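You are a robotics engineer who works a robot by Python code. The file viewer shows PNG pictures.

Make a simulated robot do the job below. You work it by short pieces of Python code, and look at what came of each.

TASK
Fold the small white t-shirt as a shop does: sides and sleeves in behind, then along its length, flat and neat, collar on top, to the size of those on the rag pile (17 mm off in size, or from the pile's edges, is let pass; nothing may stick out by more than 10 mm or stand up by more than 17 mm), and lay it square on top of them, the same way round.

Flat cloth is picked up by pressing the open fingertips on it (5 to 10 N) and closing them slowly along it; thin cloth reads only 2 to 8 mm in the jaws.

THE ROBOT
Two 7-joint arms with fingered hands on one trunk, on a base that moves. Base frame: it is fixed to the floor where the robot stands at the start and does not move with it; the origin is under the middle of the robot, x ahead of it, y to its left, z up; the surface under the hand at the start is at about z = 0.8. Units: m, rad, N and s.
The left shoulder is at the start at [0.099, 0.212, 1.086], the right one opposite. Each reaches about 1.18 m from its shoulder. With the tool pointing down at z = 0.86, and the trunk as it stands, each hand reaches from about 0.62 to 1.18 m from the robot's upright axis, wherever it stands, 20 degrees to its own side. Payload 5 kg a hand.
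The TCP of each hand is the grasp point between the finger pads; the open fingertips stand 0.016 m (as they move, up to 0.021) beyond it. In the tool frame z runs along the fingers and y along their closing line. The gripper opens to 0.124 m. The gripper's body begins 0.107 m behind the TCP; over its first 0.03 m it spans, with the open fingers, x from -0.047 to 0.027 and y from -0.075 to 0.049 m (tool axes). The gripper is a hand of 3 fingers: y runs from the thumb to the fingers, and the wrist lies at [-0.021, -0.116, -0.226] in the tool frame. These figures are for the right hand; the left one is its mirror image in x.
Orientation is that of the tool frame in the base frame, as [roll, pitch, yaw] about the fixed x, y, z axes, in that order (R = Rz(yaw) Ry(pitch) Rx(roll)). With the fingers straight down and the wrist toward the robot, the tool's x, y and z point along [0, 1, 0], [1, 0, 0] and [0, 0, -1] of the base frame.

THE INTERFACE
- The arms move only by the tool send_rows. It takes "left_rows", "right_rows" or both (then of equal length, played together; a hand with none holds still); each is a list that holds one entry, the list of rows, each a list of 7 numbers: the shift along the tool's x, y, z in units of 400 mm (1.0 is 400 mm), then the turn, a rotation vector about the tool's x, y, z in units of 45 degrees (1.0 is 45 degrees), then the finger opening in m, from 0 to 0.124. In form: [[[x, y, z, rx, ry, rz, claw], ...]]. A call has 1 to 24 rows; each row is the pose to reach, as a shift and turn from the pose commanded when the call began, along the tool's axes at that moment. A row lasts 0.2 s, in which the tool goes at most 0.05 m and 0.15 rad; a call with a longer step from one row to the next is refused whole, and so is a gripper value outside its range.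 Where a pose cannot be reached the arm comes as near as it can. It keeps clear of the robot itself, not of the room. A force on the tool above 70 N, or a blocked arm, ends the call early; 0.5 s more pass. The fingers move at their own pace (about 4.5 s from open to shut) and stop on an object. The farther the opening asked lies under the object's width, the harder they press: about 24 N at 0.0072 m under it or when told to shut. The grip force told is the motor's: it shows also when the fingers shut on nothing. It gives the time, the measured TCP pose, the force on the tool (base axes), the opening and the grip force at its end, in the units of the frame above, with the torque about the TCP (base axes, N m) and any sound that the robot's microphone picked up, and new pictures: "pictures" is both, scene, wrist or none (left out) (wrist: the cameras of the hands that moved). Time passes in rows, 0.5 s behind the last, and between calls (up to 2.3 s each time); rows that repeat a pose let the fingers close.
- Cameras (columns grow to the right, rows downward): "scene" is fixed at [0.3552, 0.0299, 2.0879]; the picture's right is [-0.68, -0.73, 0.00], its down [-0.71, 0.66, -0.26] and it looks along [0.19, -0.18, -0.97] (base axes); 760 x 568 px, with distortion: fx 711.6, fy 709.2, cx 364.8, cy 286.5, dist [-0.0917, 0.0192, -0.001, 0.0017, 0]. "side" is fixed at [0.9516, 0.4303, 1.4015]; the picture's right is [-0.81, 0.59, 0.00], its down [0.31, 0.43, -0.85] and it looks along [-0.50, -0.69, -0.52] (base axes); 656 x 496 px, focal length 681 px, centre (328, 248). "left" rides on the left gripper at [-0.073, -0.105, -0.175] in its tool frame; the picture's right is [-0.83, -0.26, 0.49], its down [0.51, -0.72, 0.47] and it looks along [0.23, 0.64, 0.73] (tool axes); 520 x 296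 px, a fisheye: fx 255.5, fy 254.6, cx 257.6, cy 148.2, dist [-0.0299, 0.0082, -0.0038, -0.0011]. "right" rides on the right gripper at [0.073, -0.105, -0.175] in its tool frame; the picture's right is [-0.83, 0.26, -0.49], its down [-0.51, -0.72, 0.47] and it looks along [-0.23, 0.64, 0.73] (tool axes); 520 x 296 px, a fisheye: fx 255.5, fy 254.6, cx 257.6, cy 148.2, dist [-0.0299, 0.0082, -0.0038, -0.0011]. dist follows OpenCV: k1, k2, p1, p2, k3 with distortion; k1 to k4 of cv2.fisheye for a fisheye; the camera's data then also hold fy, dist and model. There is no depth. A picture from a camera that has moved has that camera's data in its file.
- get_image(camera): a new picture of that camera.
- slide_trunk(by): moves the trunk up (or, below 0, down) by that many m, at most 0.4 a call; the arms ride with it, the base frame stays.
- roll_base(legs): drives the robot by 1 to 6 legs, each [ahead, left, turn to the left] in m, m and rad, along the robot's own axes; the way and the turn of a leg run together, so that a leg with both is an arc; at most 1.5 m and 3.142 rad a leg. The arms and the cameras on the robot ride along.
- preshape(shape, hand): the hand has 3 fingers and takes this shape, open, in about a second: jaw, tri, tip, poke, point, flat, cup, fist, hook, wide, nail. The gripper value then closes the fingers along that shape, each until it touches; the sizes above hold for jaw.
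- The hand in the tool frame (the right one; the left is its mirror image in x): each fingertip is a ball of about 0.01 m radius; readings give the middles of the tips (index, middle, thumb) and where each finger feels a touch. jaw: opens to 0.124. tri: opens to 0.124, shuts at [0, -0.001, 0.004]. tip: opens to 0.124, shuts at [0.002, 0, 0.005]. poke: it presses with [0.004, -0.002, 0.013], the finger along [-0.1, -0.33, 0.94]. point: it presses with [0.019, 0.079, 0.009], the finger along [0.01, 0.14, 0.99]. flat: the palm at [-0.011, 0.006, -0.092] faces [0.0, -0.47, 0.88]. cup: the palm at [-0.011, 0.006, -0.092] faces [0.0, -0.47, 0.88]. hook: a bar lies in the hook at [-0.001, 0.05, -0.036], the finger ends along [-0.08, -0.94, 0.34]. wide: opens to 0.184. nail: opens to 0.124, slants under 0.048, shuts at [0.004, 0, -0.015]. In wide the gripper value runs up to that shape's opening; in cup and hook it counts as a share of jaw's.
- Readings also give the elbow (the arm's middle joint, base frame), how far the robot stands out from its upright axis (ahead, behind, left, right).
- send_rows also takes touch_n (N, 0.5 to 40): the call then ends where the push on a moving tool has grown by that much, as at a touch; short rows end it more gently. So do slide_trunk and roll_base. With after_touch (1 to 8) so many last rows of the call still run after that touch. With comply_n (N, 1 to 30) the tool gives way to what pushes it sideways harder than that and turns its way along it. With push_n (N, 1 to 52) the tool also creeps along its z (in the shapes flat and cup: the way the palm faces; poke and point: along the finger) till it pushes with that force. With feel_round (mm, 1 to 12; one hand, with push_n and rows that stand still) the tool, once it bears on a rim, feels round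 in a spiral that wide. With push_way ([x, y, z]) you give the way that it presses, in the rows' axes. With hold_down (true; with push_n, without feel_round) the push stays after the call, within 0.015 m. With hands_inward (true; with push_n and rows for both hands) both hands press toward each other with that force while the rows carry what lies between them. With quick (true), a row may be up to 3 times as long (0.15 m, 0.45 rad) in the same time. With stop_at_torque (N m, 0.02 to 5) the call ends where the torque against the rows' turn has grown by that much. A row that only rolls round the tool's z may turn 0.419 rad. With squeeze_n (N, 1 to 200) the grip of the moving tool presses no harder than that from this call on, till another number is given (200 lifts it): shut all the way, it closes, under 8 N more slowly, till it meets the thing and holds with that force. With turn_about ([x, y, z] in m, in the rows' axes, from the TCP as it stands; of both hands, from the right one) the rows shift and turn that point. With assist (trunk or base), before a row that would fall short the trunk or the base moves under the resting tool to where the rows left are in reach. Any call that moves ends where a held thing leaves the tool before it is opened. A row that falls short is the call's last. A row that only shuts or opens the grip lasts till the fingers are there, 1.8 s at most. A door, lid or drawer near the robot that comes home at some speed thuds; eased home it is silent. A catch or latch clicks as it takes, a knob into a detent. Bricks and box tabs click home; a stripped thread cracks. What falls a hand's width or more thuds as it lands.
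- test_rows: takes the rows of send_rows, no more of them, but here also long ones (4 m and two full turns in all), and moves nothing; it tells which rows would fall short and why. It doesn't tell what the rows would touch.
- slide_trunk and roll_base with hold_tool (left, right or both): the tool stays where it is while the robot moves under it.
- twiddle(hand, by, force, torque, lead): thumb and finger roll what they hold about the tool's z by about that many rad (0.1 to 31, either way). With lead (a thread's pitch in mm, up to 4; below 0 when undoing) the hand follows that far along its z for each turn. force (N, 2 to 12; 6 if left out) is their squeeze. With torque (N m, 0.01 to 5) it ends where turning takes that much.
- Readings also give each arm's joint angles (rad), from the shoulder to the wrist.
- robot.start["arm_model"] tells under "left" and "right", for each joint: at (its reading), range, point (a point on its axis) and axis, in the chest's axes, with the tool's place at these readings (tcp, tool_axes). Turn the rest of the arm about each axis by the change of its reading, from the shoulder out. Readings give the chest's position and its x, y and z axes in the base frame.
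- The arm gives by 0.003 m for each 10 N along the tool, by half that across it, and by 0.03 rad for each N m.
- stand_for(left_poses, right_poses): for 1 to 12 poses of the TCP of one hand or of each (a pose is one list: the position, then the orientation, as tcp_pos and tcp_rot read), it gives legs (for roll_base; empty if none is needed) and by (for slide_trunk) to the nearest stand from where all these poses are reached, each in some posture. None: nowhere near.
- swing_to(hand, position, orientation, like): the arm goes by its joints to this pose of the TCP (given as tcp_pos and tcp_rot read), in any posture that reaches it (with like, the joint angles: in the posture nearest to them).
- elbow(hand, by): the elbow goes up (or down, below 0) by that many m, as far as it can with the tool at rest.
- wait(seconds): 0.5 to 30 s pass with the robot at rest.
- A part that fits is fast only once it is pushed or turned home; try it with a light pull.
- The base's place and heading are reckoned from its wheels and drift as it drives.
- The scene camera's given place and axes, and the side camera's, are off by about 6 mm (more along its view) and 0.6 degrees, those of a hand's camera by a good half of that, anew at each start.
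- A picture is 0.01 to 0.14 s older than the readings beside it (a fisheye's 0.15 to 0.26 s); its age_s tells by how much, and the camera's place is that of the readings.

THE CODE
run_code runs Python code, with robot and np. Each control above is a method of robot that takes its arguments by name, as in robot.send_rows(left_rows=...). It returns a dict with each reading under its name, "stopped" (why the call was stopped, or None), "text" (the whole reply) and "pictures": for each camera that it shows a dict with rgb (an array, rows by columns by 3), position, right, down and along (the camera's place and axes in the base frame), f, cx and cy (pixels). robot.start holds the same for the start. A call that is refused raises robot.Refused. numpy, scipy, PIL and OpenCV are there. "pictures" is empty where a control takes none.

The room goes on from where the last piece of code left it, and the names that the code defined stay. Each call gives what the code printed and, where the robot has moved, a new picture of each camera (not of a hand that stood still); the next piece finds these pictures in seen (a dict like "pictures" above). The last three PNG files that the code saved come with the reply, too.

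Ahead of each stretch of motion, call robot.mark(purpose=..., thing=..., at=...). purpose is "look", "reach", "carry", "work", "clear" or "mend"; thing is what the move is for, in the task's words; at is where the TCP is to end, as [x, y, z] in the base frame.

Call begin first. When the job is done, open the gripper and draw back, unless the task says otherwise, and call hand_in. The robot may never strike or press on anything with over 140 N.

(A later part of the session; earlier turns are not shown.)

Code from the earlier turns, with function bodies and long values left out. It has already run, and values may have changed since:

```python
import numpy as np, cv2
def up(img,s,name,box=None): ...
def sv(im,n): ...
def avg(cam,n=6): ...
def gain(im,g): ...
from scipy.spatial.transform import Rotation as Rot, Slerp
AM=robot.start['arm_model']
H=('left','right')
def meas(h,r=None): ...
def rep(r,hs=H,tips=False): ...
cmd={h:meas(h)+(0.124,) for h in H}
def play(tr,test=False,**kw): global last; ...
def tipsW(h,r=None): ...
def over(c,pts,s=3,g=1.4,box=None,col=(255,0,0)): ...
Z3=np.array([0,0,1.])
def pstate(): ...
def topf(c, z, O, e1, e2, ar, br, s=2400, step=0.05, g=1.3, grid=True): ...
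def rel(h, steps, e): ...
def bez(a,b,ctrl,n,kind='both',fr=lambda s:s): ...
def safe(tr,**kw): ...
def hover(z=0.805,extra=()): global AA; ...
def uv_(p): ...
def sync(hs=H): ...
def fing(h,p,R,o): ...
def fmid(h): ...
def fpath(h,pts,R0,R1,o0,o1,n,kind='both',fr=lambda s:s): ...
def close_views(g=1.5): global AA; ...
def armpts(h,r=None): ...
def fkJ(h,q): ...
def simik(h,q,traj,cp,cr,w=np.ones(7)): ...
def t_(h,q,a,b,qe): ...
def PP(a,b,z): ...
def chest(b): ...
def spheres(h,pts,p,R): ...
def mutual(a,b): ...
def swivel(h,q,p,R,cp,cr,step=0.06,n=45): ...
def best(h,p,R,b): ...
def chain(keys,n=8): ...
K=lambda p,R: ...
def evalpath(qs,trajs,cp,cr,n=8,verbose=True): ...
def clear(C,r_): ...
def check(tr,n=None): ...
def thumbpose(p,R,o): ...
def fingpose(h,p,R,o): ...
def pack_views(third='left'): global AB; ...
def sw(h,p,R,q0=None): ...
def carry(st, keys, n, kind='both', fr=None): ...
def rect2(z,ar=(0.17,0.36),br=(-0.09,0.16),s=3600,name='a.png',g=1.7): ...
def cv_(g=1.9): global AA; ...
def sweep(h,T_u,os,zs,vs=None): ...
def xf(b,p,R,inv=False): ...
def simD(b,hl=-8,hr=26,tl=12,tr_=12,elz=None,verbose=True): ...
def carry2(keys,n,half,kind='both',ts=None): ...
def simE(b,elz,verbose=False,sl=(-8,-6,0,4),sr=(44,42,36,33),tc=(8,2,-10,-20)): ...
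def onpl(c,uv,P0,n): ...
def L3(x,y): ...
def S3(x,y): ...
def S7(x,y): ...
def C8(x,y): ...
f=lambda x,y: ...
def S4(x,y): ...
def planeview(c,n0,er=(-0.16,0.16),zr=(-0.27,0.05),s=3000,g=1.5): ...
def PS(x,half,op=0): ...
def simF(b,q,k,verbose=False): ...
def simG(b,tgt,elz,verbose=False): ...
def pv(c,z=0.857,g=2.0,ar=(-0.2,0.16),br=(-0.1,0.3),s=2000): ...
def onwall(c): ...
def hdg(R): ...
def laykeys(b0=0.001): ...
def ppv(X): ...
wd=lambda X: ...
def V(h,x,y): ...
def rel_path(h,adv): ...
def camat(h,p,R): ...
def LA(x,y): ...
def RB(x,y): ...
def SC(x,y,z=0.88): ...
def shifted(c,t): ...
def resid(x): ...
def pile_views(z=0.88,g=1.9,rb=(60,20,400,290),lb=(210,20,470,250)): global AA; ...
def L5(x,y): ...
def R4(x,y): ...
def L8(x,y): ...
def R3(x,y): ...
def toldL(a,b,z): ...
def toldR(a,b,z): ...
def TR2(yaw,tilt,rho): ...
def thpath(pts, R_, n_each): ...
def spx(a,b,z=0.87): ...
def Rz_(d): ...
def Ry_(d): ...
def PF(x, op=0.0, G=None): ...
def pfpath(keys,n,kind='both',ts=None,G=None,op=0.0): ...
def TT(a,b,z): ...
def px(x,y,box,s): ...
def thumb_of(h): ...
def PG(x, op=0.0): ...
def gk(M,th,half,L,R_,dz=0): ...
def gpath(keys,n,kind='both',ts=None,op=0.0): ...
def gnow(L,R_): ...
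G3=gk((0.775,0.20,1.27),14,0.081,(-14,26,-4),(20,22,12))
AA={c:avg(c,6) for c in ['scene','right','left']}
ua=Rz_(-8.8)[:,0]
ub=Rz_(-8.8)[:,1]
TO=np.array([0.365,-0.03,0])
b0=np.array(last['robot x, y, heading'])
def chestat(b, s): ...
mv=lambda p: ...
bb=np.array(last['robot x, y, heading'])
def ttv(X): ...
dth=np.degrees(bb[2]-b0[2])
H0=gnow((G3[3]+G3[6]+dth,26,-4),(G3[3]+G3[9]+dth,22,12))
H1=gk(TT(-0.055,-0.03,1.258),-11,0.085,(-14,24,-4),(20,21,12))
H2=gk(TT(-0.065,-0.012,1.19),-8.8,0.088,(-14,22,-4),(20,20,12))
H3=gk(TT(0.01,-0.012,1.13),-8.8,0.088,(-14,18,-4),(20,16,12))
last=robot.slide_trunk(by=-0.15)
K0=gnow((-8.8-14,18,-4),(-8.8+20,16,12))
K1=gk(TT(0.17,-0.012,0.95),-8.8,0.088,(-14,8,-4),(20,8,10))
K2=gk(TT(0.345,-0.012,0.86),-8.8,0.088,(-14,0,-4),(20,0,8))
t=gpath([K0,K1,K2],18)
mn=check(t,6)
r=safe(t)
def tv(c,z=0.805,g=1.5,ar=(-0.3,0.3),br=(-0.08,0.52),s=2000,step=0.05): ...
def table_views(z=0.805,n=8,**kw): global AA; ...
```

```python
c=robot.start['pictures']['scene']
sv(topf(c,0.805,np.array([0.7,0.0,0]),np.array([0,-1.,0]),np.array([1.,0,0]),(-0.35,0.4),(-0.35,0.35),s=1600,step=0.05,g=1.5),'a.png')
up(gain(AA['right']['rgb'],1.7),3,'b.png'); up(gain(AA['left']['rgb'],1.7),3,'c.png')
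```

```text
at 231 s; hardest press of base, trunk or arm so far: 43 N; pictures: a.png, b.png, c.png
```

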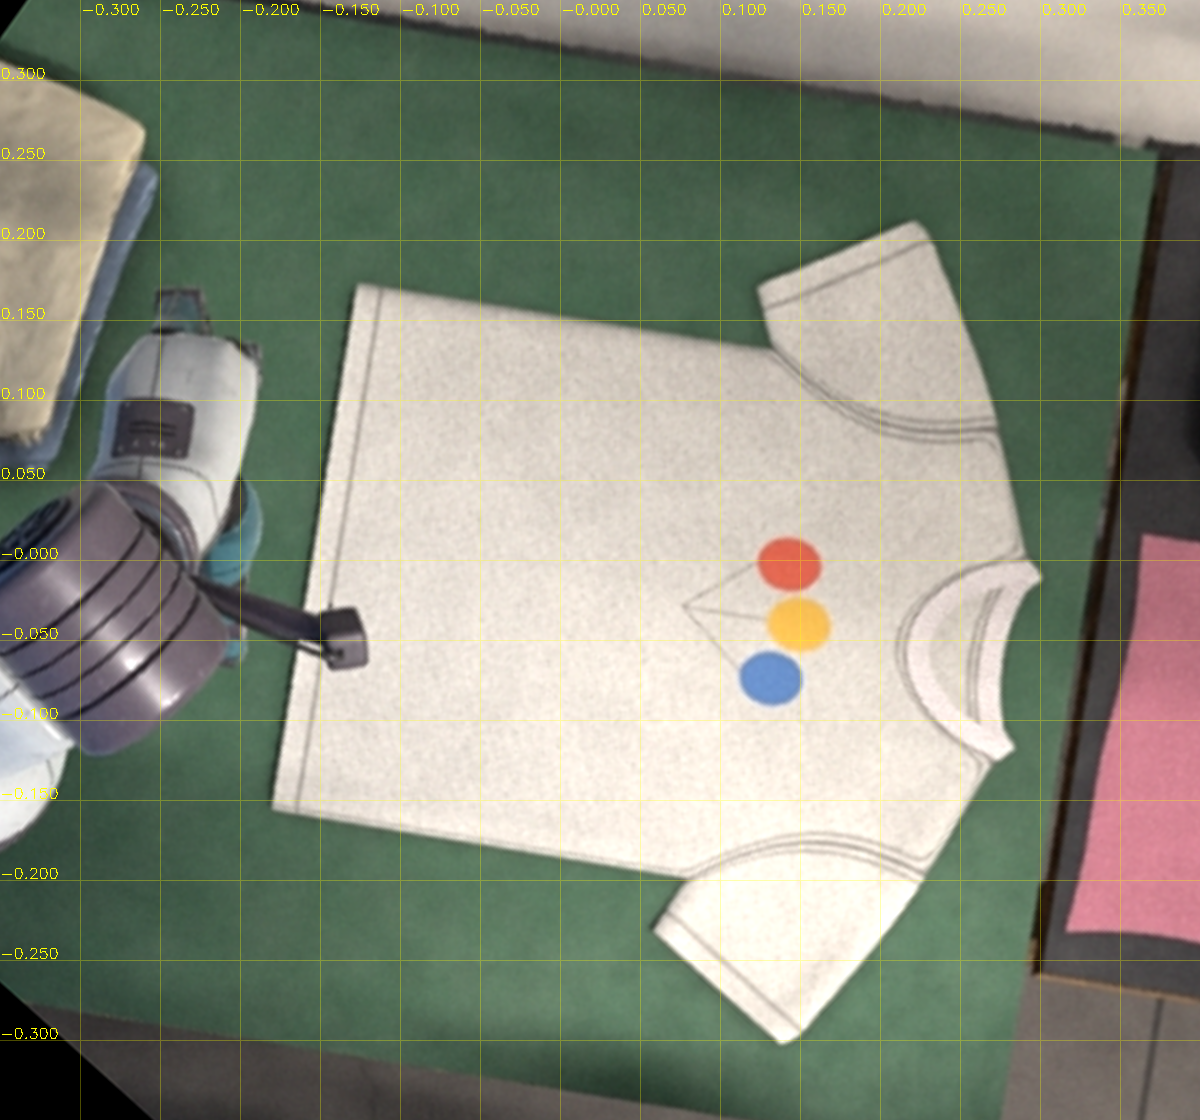

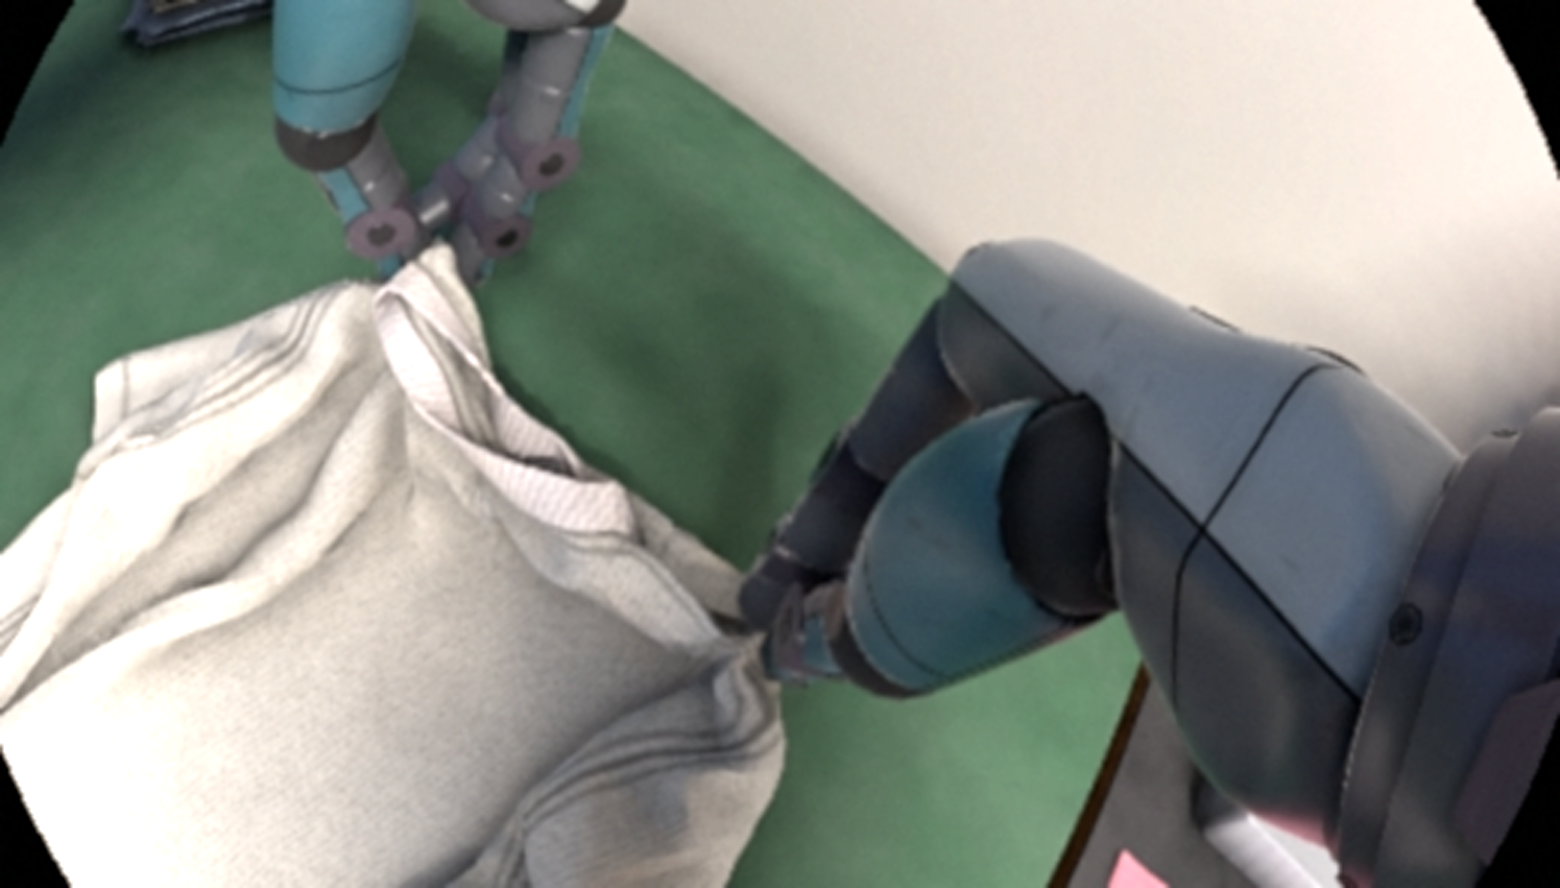

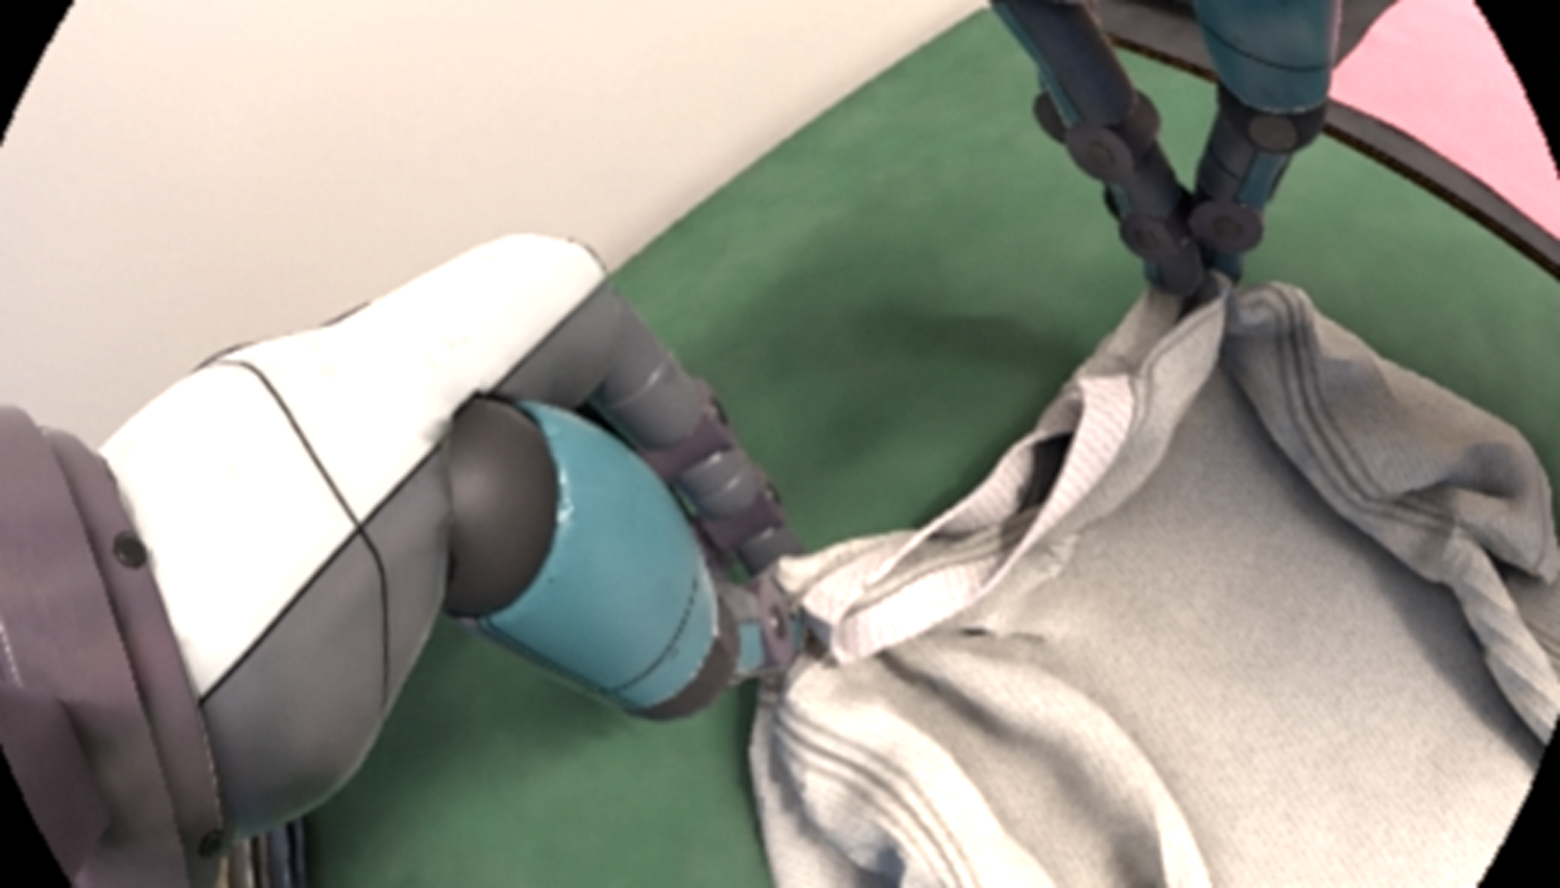

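```python
K3=gk(TT(0.385,-0.012,0.824),-8.8,0.088,(-12,-6,-2),(14,-6,4))
t=gpath([K2,K3],5,'lin')
for h in H:
    p,R,_=t[h][-1]; T0=p+R@np.array([0,-0.0095,0.003]); y=R[:,1]*[1,1,0]; y/=np.linalg.norm(y)
    for o,da,dz in [(0.008,0.0,0),(0.014,0.004,-0.001),(0.020,0.010,-0.002),(0.026,0.018,-0.002),(0.032,0.028,-0.002),(0.038,0.038,0.0),(0.044,0.046,0.008),(0.05,0.048,0.025),(0.05,0.045,0.05)]:
        t[h].append(thumbpose(T0+da*ua+dz*Z3,R,o))
    print([ttv(p+R@np.array([0,s*(o/2+0.0095),0.004])) for p,R,o in t[h][4::2] for s in (-1,1)])
mn=check(t,7); print(play(t,test=True)[:300])
```

```text
[array([0.3753, 0.0779, 0.821 ]), array([0.3938, 0.074 , 0.819 ]), array([0.3793, 0.0779, 0.82  ]), array([0.4114, 0.071 , 0.8166]), array([0.3933, 0.0779, 0.819 ]), array([0.4371, 0.0685, 0.8143]), array([0.4133, 0.0779, 0.821 ]), array([0.4687, 0.066 , 0.8151]), array([0.4233, 0.0779, 0.846 ]), array([0.4904, 0.0634, 0.8388])]
[array([ 0.3754, -0.1022,  0.821 ]), array([ 0.3937, -0.0975,  0.819 ]), array([ 0.3794, -0.1022,  0.82  ]), array([ 0.4112, -0.094 ,  0.8166]), array([ 0.3934, -0.1022,  0.819 ]), array([ 0.4367, -0.091 ,  0.8143]), array([ 0.4134, -0.1022,  0.821 ]), array([ 0.4683, -0.0881,  0.8151]), array([ 0.4234, -0.1022,  0.846 ]), array([ 0.4898, -0.0851,  0.8388])]
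   Lpanel Lwall Ltab Rwall Rtab mutual mgL mgR errL errR
0 [ 0.322  0.203  0.11   0.2    0.118  0.04   0.324  0.049 -0.002 -0.004] [0.27 0.17 1.05] [ 0.21 -0.2   1.09]
1 [ 0.399  0.141  0.116  0.139  0.116  0.032  0.2    0.049 -0.06  -0.071] [0.27 0.15 1.11] [ 0.21 -0.19  1.1 ]
left hand would fall short: row 8, 9, 10, 11, 12, 13, 14 (row 8: the arm is stretched; short by 0.006 m and 0.0 rad; no clear posture reaches the last pose from here; it does with the base 0.1 m ahead and 0.0 to the left and the trunk moved by -0.15; with assist the robot looks for a place from whic
at 231 s; hardest press of base, trunk or arm so far: 43 N; pictures: scene, side
```

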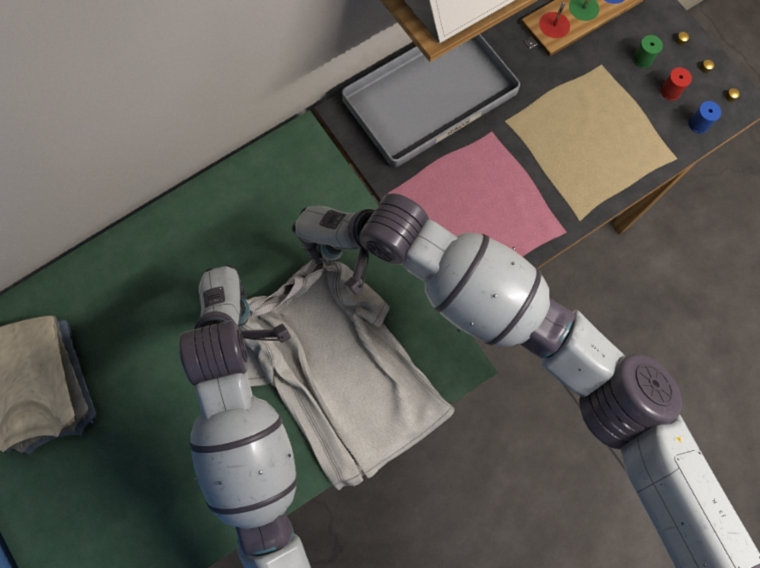

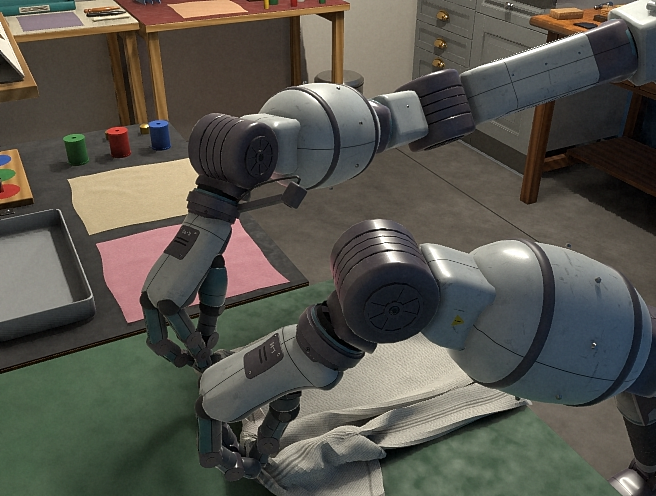

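```python
K3=gk(TT(0.385,-0.012,0.826),-8.8,0.088,(-14,16,-4),(18,16,6))
t=gpath([K2,K3],6,'lin')
for h in H:
    p,R,_=t[h][-1]; T0=p+R@np.array([0,-0.0095,0.003])
    for o,da,dz in [(0.008,0.0,-0.001),(0.014,0.004,-0.002),(0.020,0.010,-0.002),(0.026,0.018,-0.002),(0.032,0.027,-0.002),(0.036,0.036,0.0),(0.04,0.042,0.009),(0.04,0.040,0.028),(0.04,0.030,0.055)]:
        t[h].append(thumbpose(T0+da*ua+dz*Z3,R,o))
    print([ttv(p+R@np.array([0,s*(o/2+0.0095),0.004])) for p,R,o in t[h][5::2] for s in (-1,1)])
mn=check(t,5); assert mn[5]>0.03
r=safe(t); rep(r)
table_views()
```

```text
[array([0.3771, 0.0775, 0.8196]), array([0.3949, 0.0734, 0.8248]), array([0.3811, 0.0775, 0.8176]), array([0.412 , 0.0704, 0.8266]), array([0.3951, 0.0775, 0.8176]), array([0.4373, 0.0679, 0.8299]), array([0.4131, 0.0775, 0.8196]), array([0.4647, 0.0657, 0.8347]), array([0.4171, 0.0775, 0.8476]), array([0.4724, 0.0649, 0.8638])]
[array([ 0.3772, -0.1018,  0.8196]), array([ 0.3947, -0.0967,  0.8248]), array([ 0.3812, -0.1018,  0.8176]), array([ 0.4116, -0.0929,  0.8266]), array([ 0.3952, -0.1018,  0.8176]), array([ 0.4367, -0.0897,  0.8299]), array([ 0.4132, -0.1018,  0.8196]), array([ 0.4639, -0.087 ,  0.8346]), array([ 0.4172, -0.1018,  0.8476]), array([ 0.4716, -0.0859,  0.8637])]
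   Lpanel Lwall Ltab Rwall Rtab mutual mgL mgR errL errR
0 [ 0.305  0.243  0.063  0.24   0.111  0.087  0.562  0.721 -0.    -0.001] [0.23 0.27 0.9 ] [ 0.14 -0.35  0.97]
1 [ 0.305  0.208  0.056  0.206  0.1    0.087  0.532  0.668 -0.001 -0.001] [0.24 0.24 0.93] [ 0.16 -0.32  0.98]
2 [ 0.333  0.177  0.079  0.175  0.107  0.084  0.483  0.516 -0.001 -0.001] [0.26 0.23 0.97] [ 0.18 -0.3   1.03]
t 235.1 stopped None
  left [ 0.8044 -0.0273  0.8876] yaw -22.2 z [ 0.227 -0.17  -0.959] F [0.2, 0.3, 0.0] op 0.0397 gf 0.1 
  right [ 0.7793 -0.1932  0.8866] yaw 7.2 z [ 0.263  0.141 -0.954] F [-0.1, -0.3, -0.2] op 0.0394 gf 0.0 
   {"left joints allow a turn about the tool's z of": [0.524, -1.222], "right joints allow a turn about the tool's z of": [1.222, -0.349], 'hardest press of base, trunk or arm so far': '43 N'}
at 235 s; hardest press of base, trunk or arm so far: 43 N; pictures: scene, right, left, side, a.png, b.png
```

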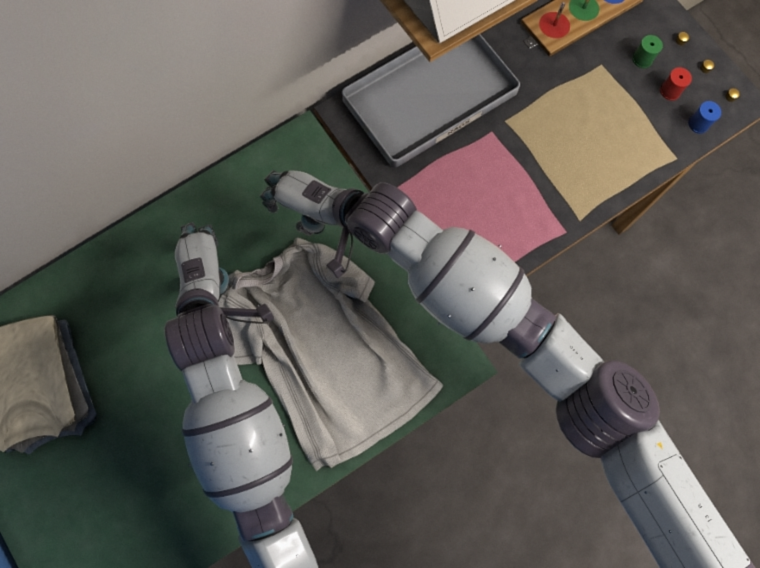

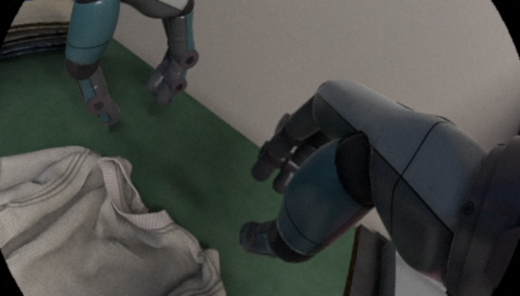

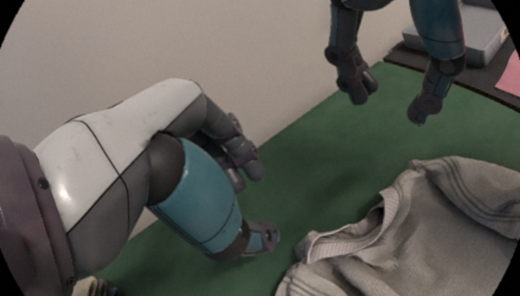

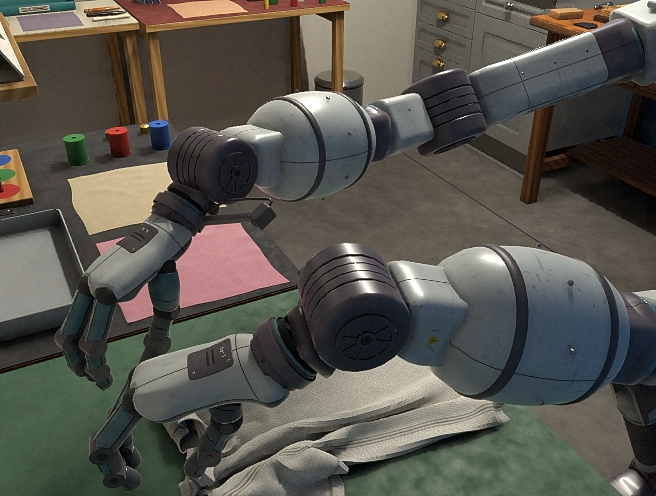

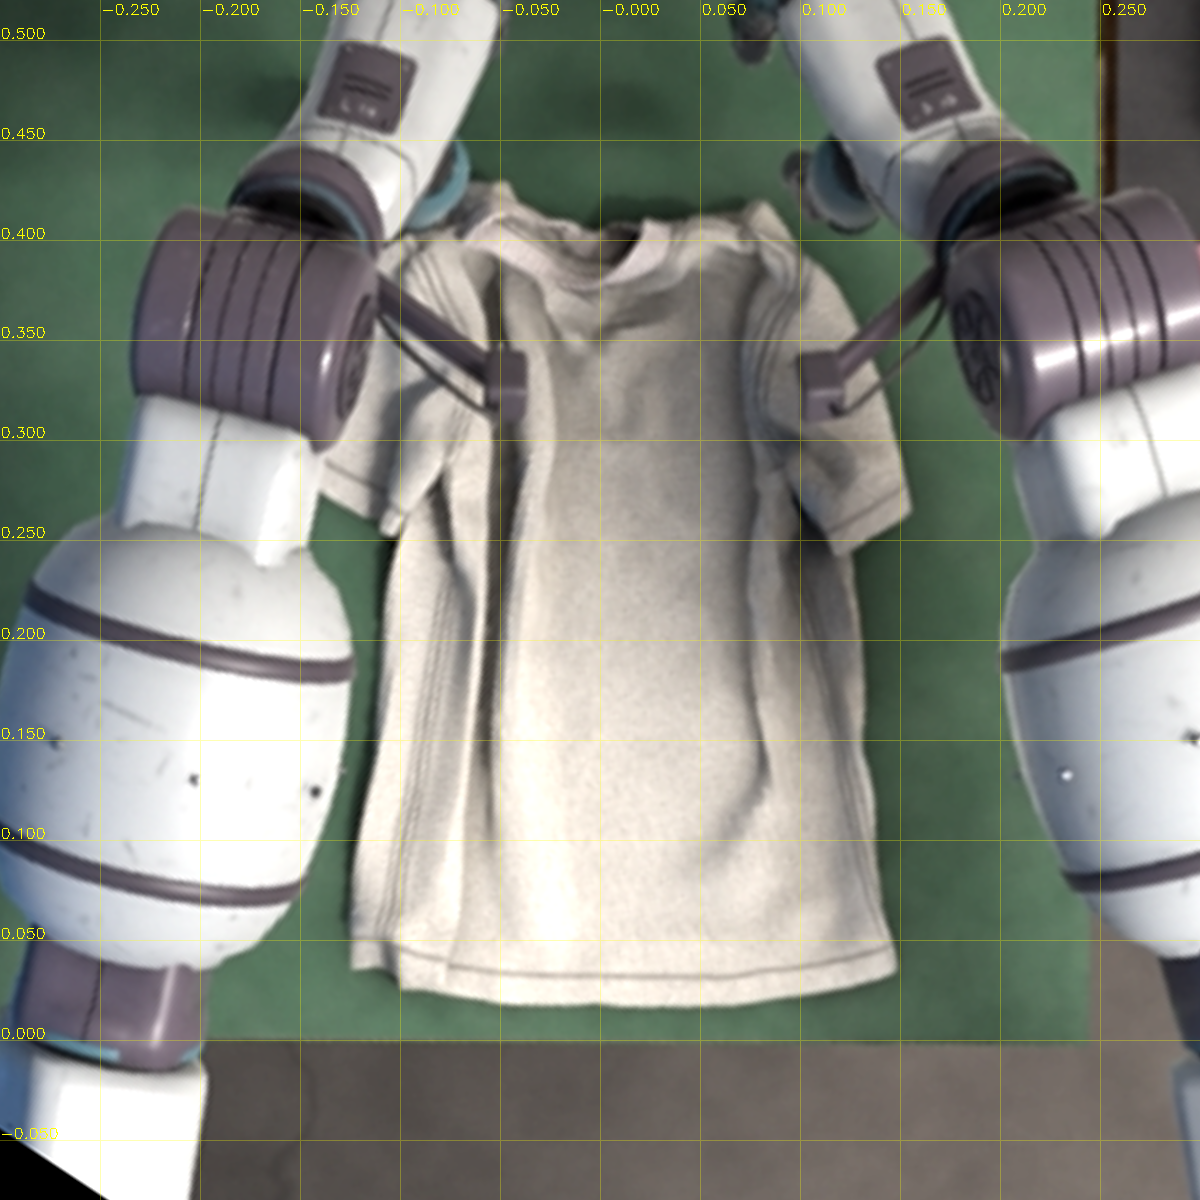

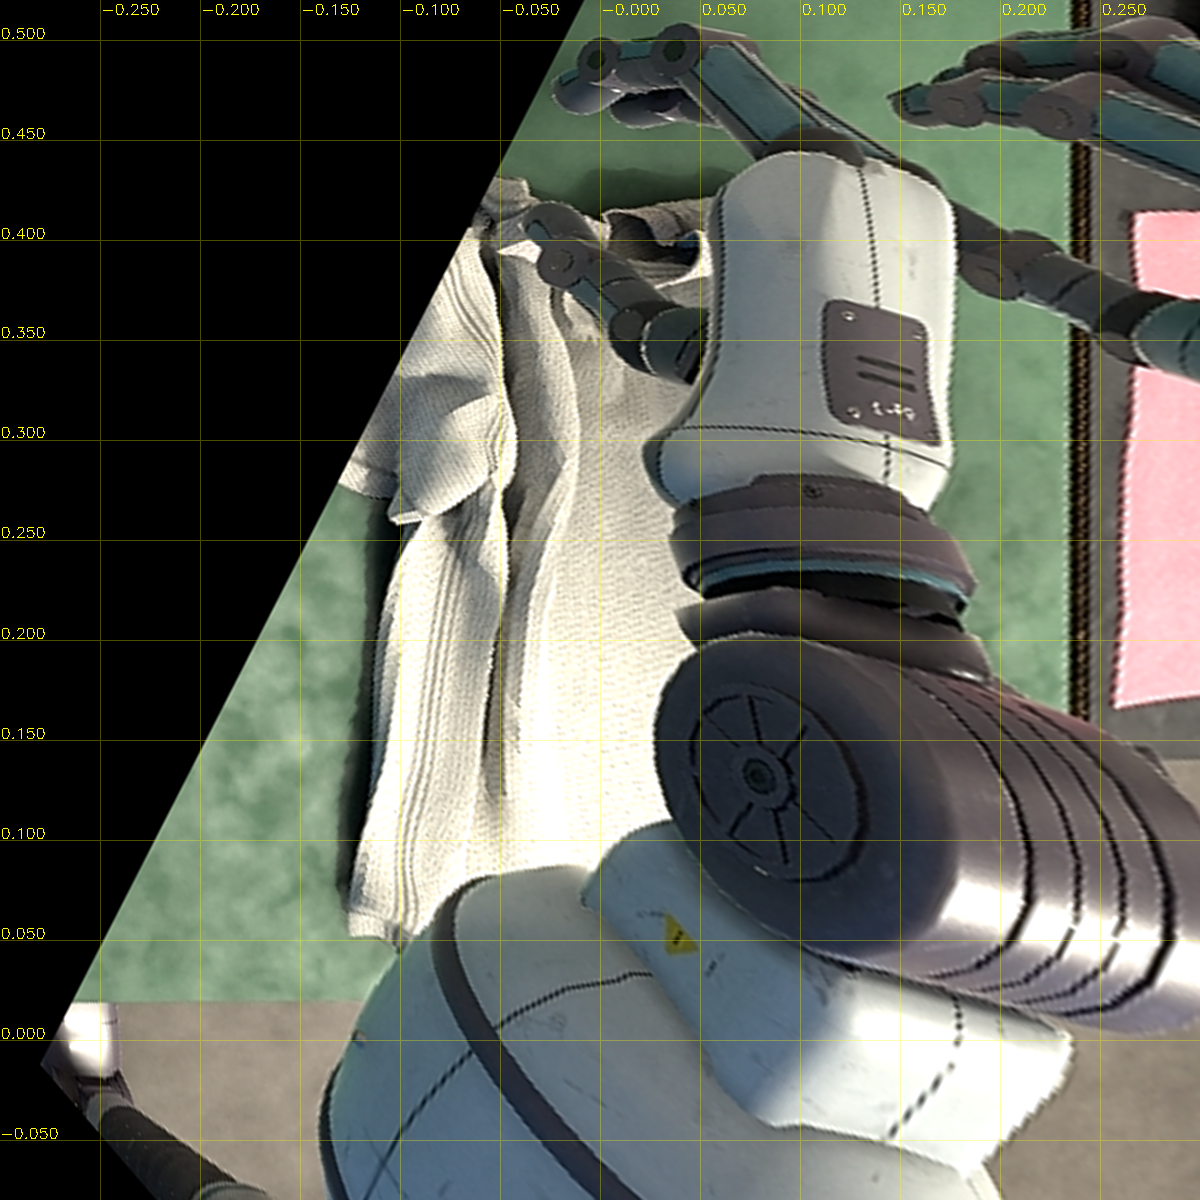

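```python
def TH(yaw,tilt=0,rho=0): return TR2(-8.8+yaw,tilt,rho)
hl=(TT(0.27,0.185,0.90),TH(-55,5),0.06); hr=(TT(0.26,-0.175,0.90),TH(55,5),0.06)
t={'left':bez(cmd['left'],hl,[TT(0.38,0.14,0.92)],10),'right':bez(cmd['right'],hr,[TT(0.38,-0.15,0.92)],10)}
mn=check(t,5)
robot.mark(purpose='mend',thing='small white t-shirt',at=list(map(float,hl[0])))
r=safe(t); rep(r); print(r['left_elbow'],r['right_elbow'])
table_views()
up(gain(np.vstack([AA['left']['rgb'],AA['right']['rgb']]),1.7),2.5 if False else 2,'c.png')
```

```text
Lpanel Lwall Ltab Rwall Rtab mutual mgL mgR errL errR
0 [ 0.268  0.196  0.118  0.194  0.159  0.11   0.527  0.645 -0.002 -0.   ] [0.25 0.3  0.96] [ 0.14 -0.37  1.02]
1 [ 0.209  0.277  0.117  0.278  0.165  0.232  0.519  0.753 -0.001 -0.002] [0.23 0.36 0.94] [ 0.1  -0.43  1.  ]
t 238.3 stopped None
  left [0.6601 0.1099 0.8996] yaw -63.8 z [ 0.046 -0.079 -0.996] F [0.2, 0.0, 0.7] op 0.0589 gf 0.0 
  right [ 0.5953 -0.245   0.8994] yaw 45.8 z [ 0.065  0.059 -0.996] F [-0.1, -0.5, -0.3] op 0.0589 gf 0.0 
   {"left joints allow a turn about the tool's z of": [0.873, -3.142], "right joints allow a turn about the tool's z of": [3.142, -1.047], 'hardest press of base, trunk or arm so far': '43 N'}
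[0.2318, 0.3649, 0.936] [0.095, -0.435, 0.9991]
at 238 s; hardest press of base, trunk or arm so far: 43 N; pictures: scene, right, left, side, a.png, b.png, c.png
```

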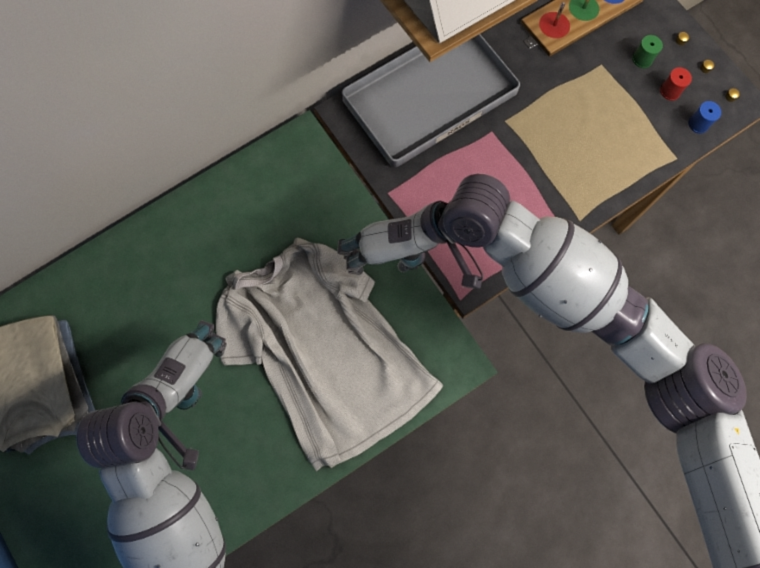

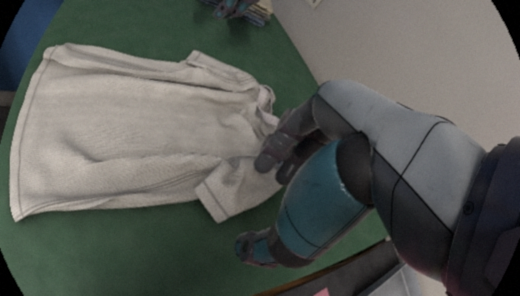

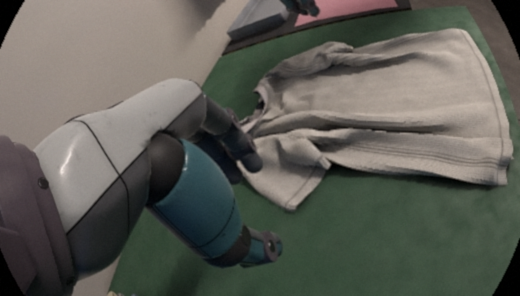

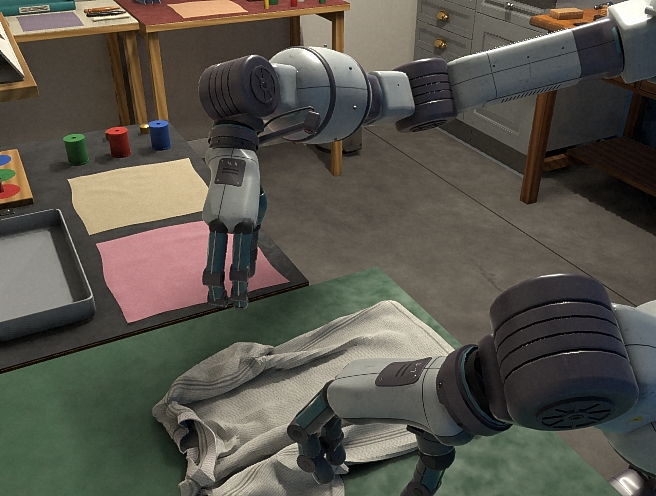

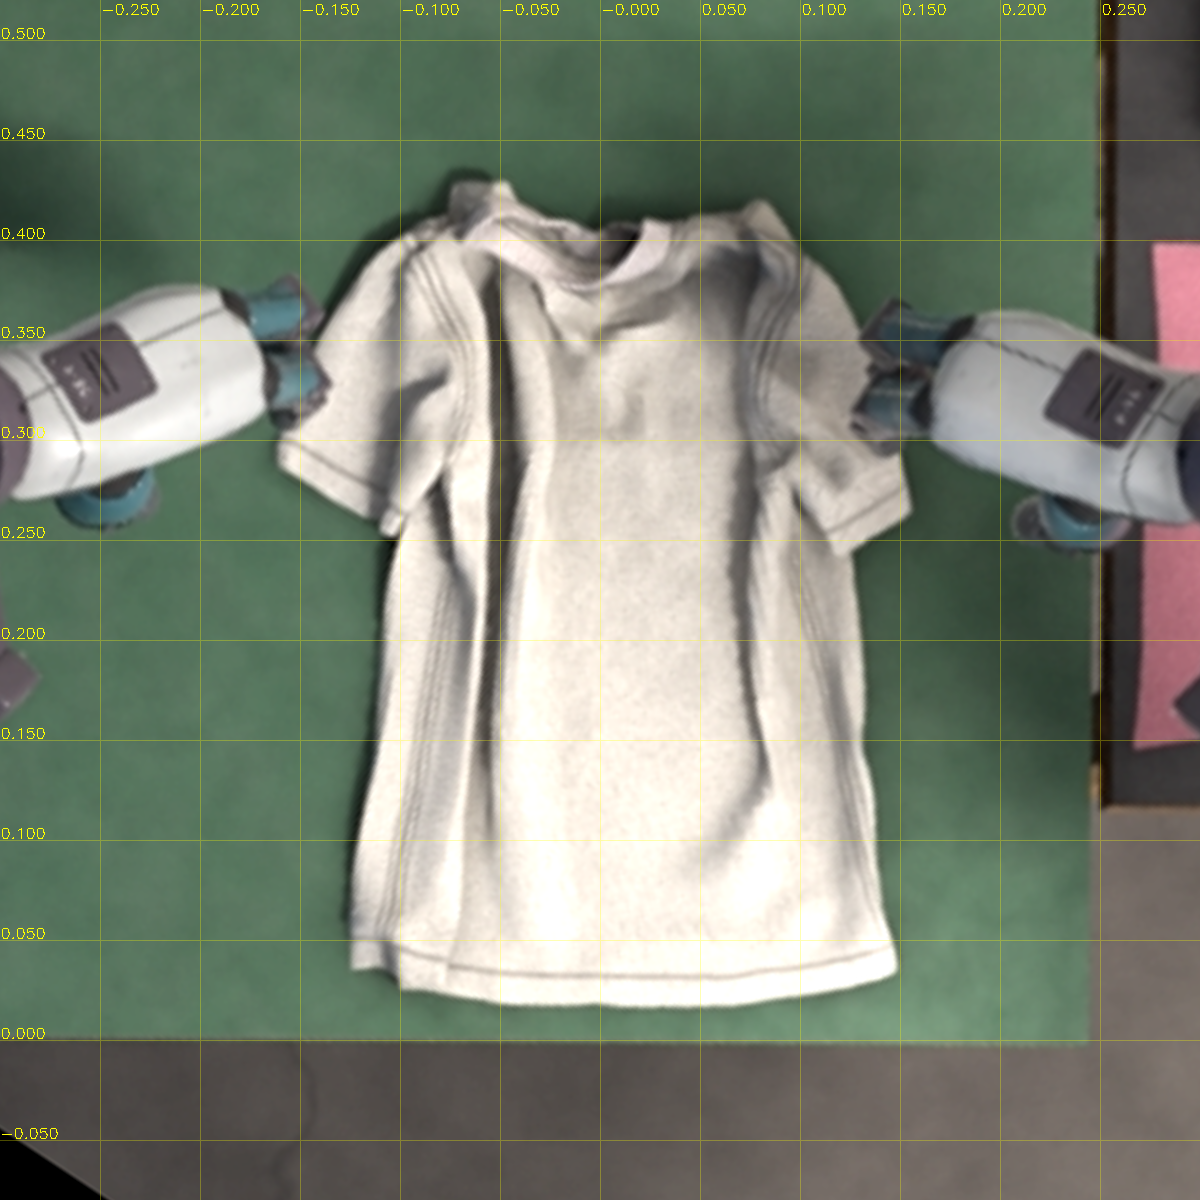

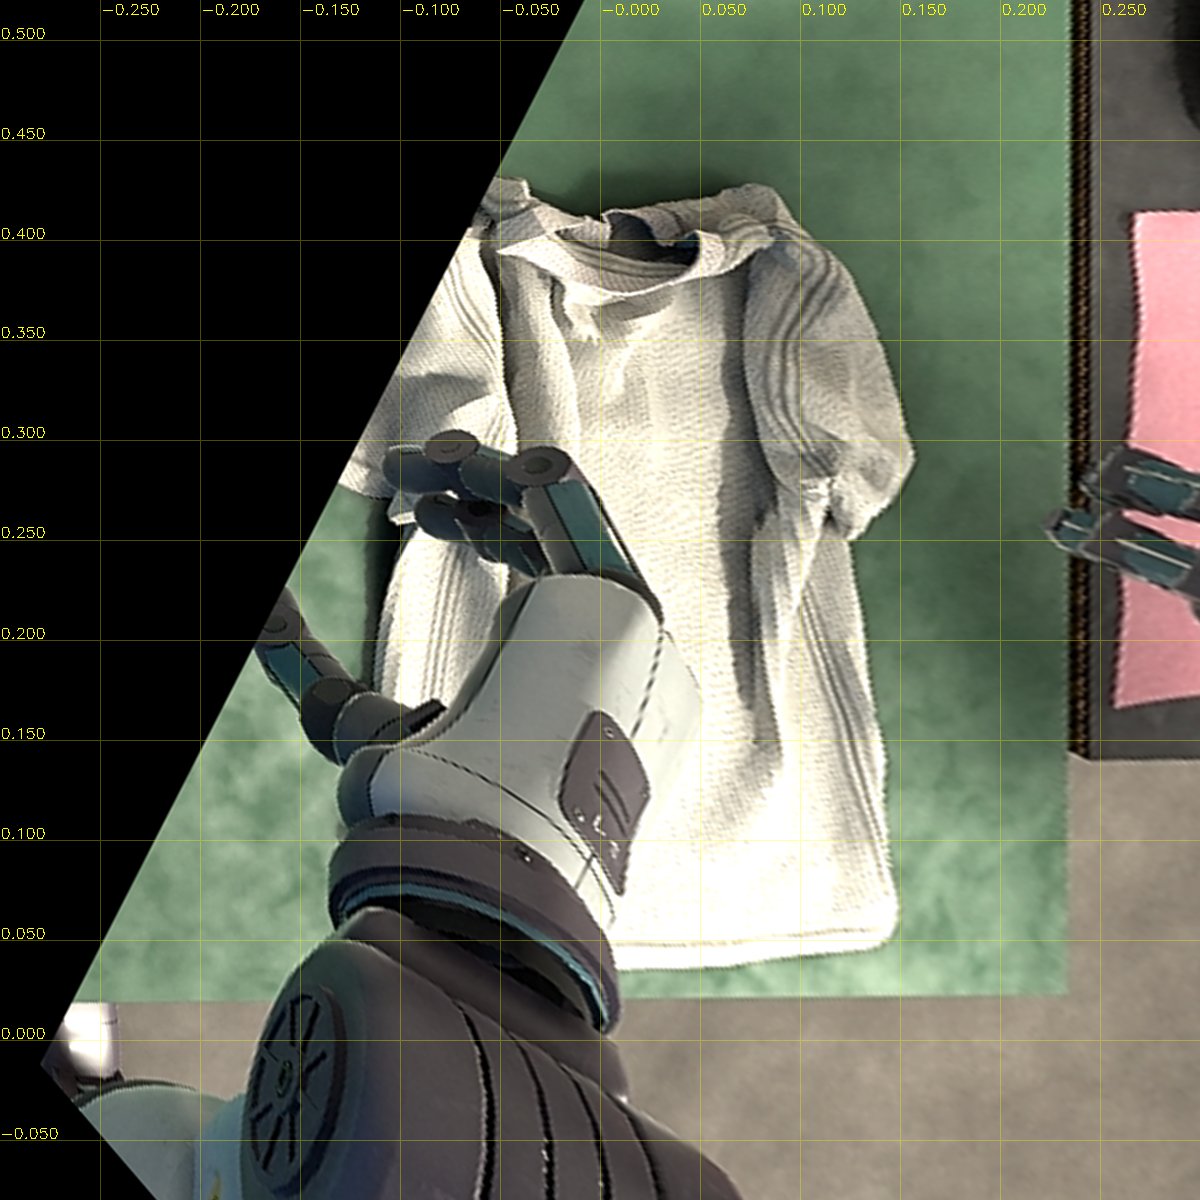

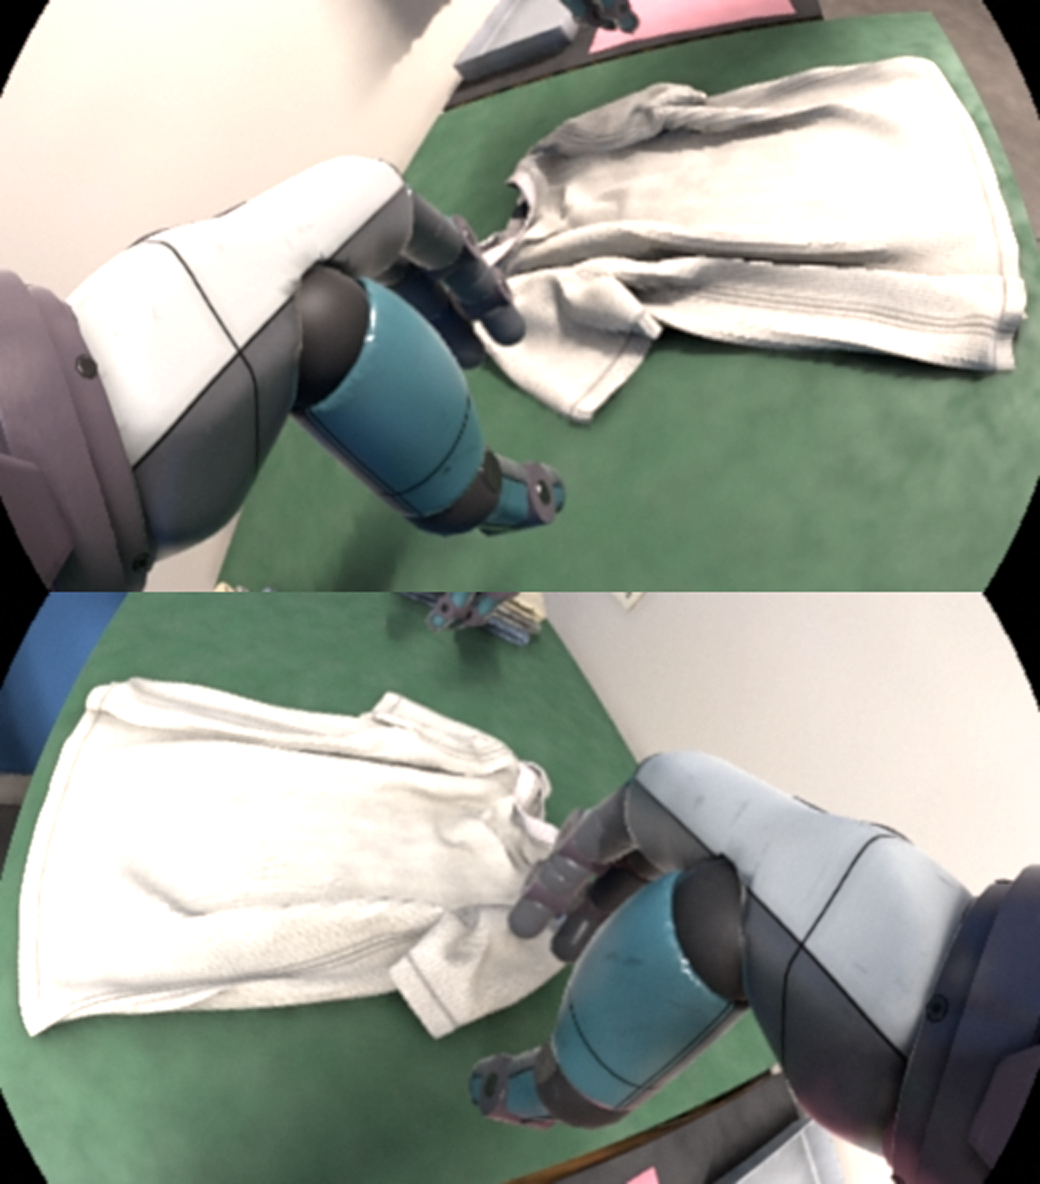

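```python
sv(tv(AA['left'],0.805,g=1.4,ar=(-0.25,0.05),br=(0.0,0.45),s=2400,step=0.025),'a.png')
sv(tv(AA['right'],0.805,g=1.25,ar=(-0.02,0.28),br=(0.0,0.45),s=2400,step=0.025),'b.png')
sv(over(AA['side'],list(tipsW('left'))+list(tipsW('right')),s=4,g=1.4,box=(140,240,480,496)),'c.png')
print([ttv(x) for x in tipsW('left')],[ttv(x) for x in tipsW('right')])
```

```text
[array([0.2866, 0.1477, 0.8976]), array([0.3053, 0.1594, 0.8982]), array([0.2463, 0.2169, 0.8918])] [array([ 0.2761, -0.1399,  0.8975]), array([ 0.2964, -0.1532,  0.8978]), array([ 0.2383, -0.2094,  0.8915])]
at 238 s; hardest press of base, trunk or arm so far: 43 N; pictures: a.png, b.png, c.png
```

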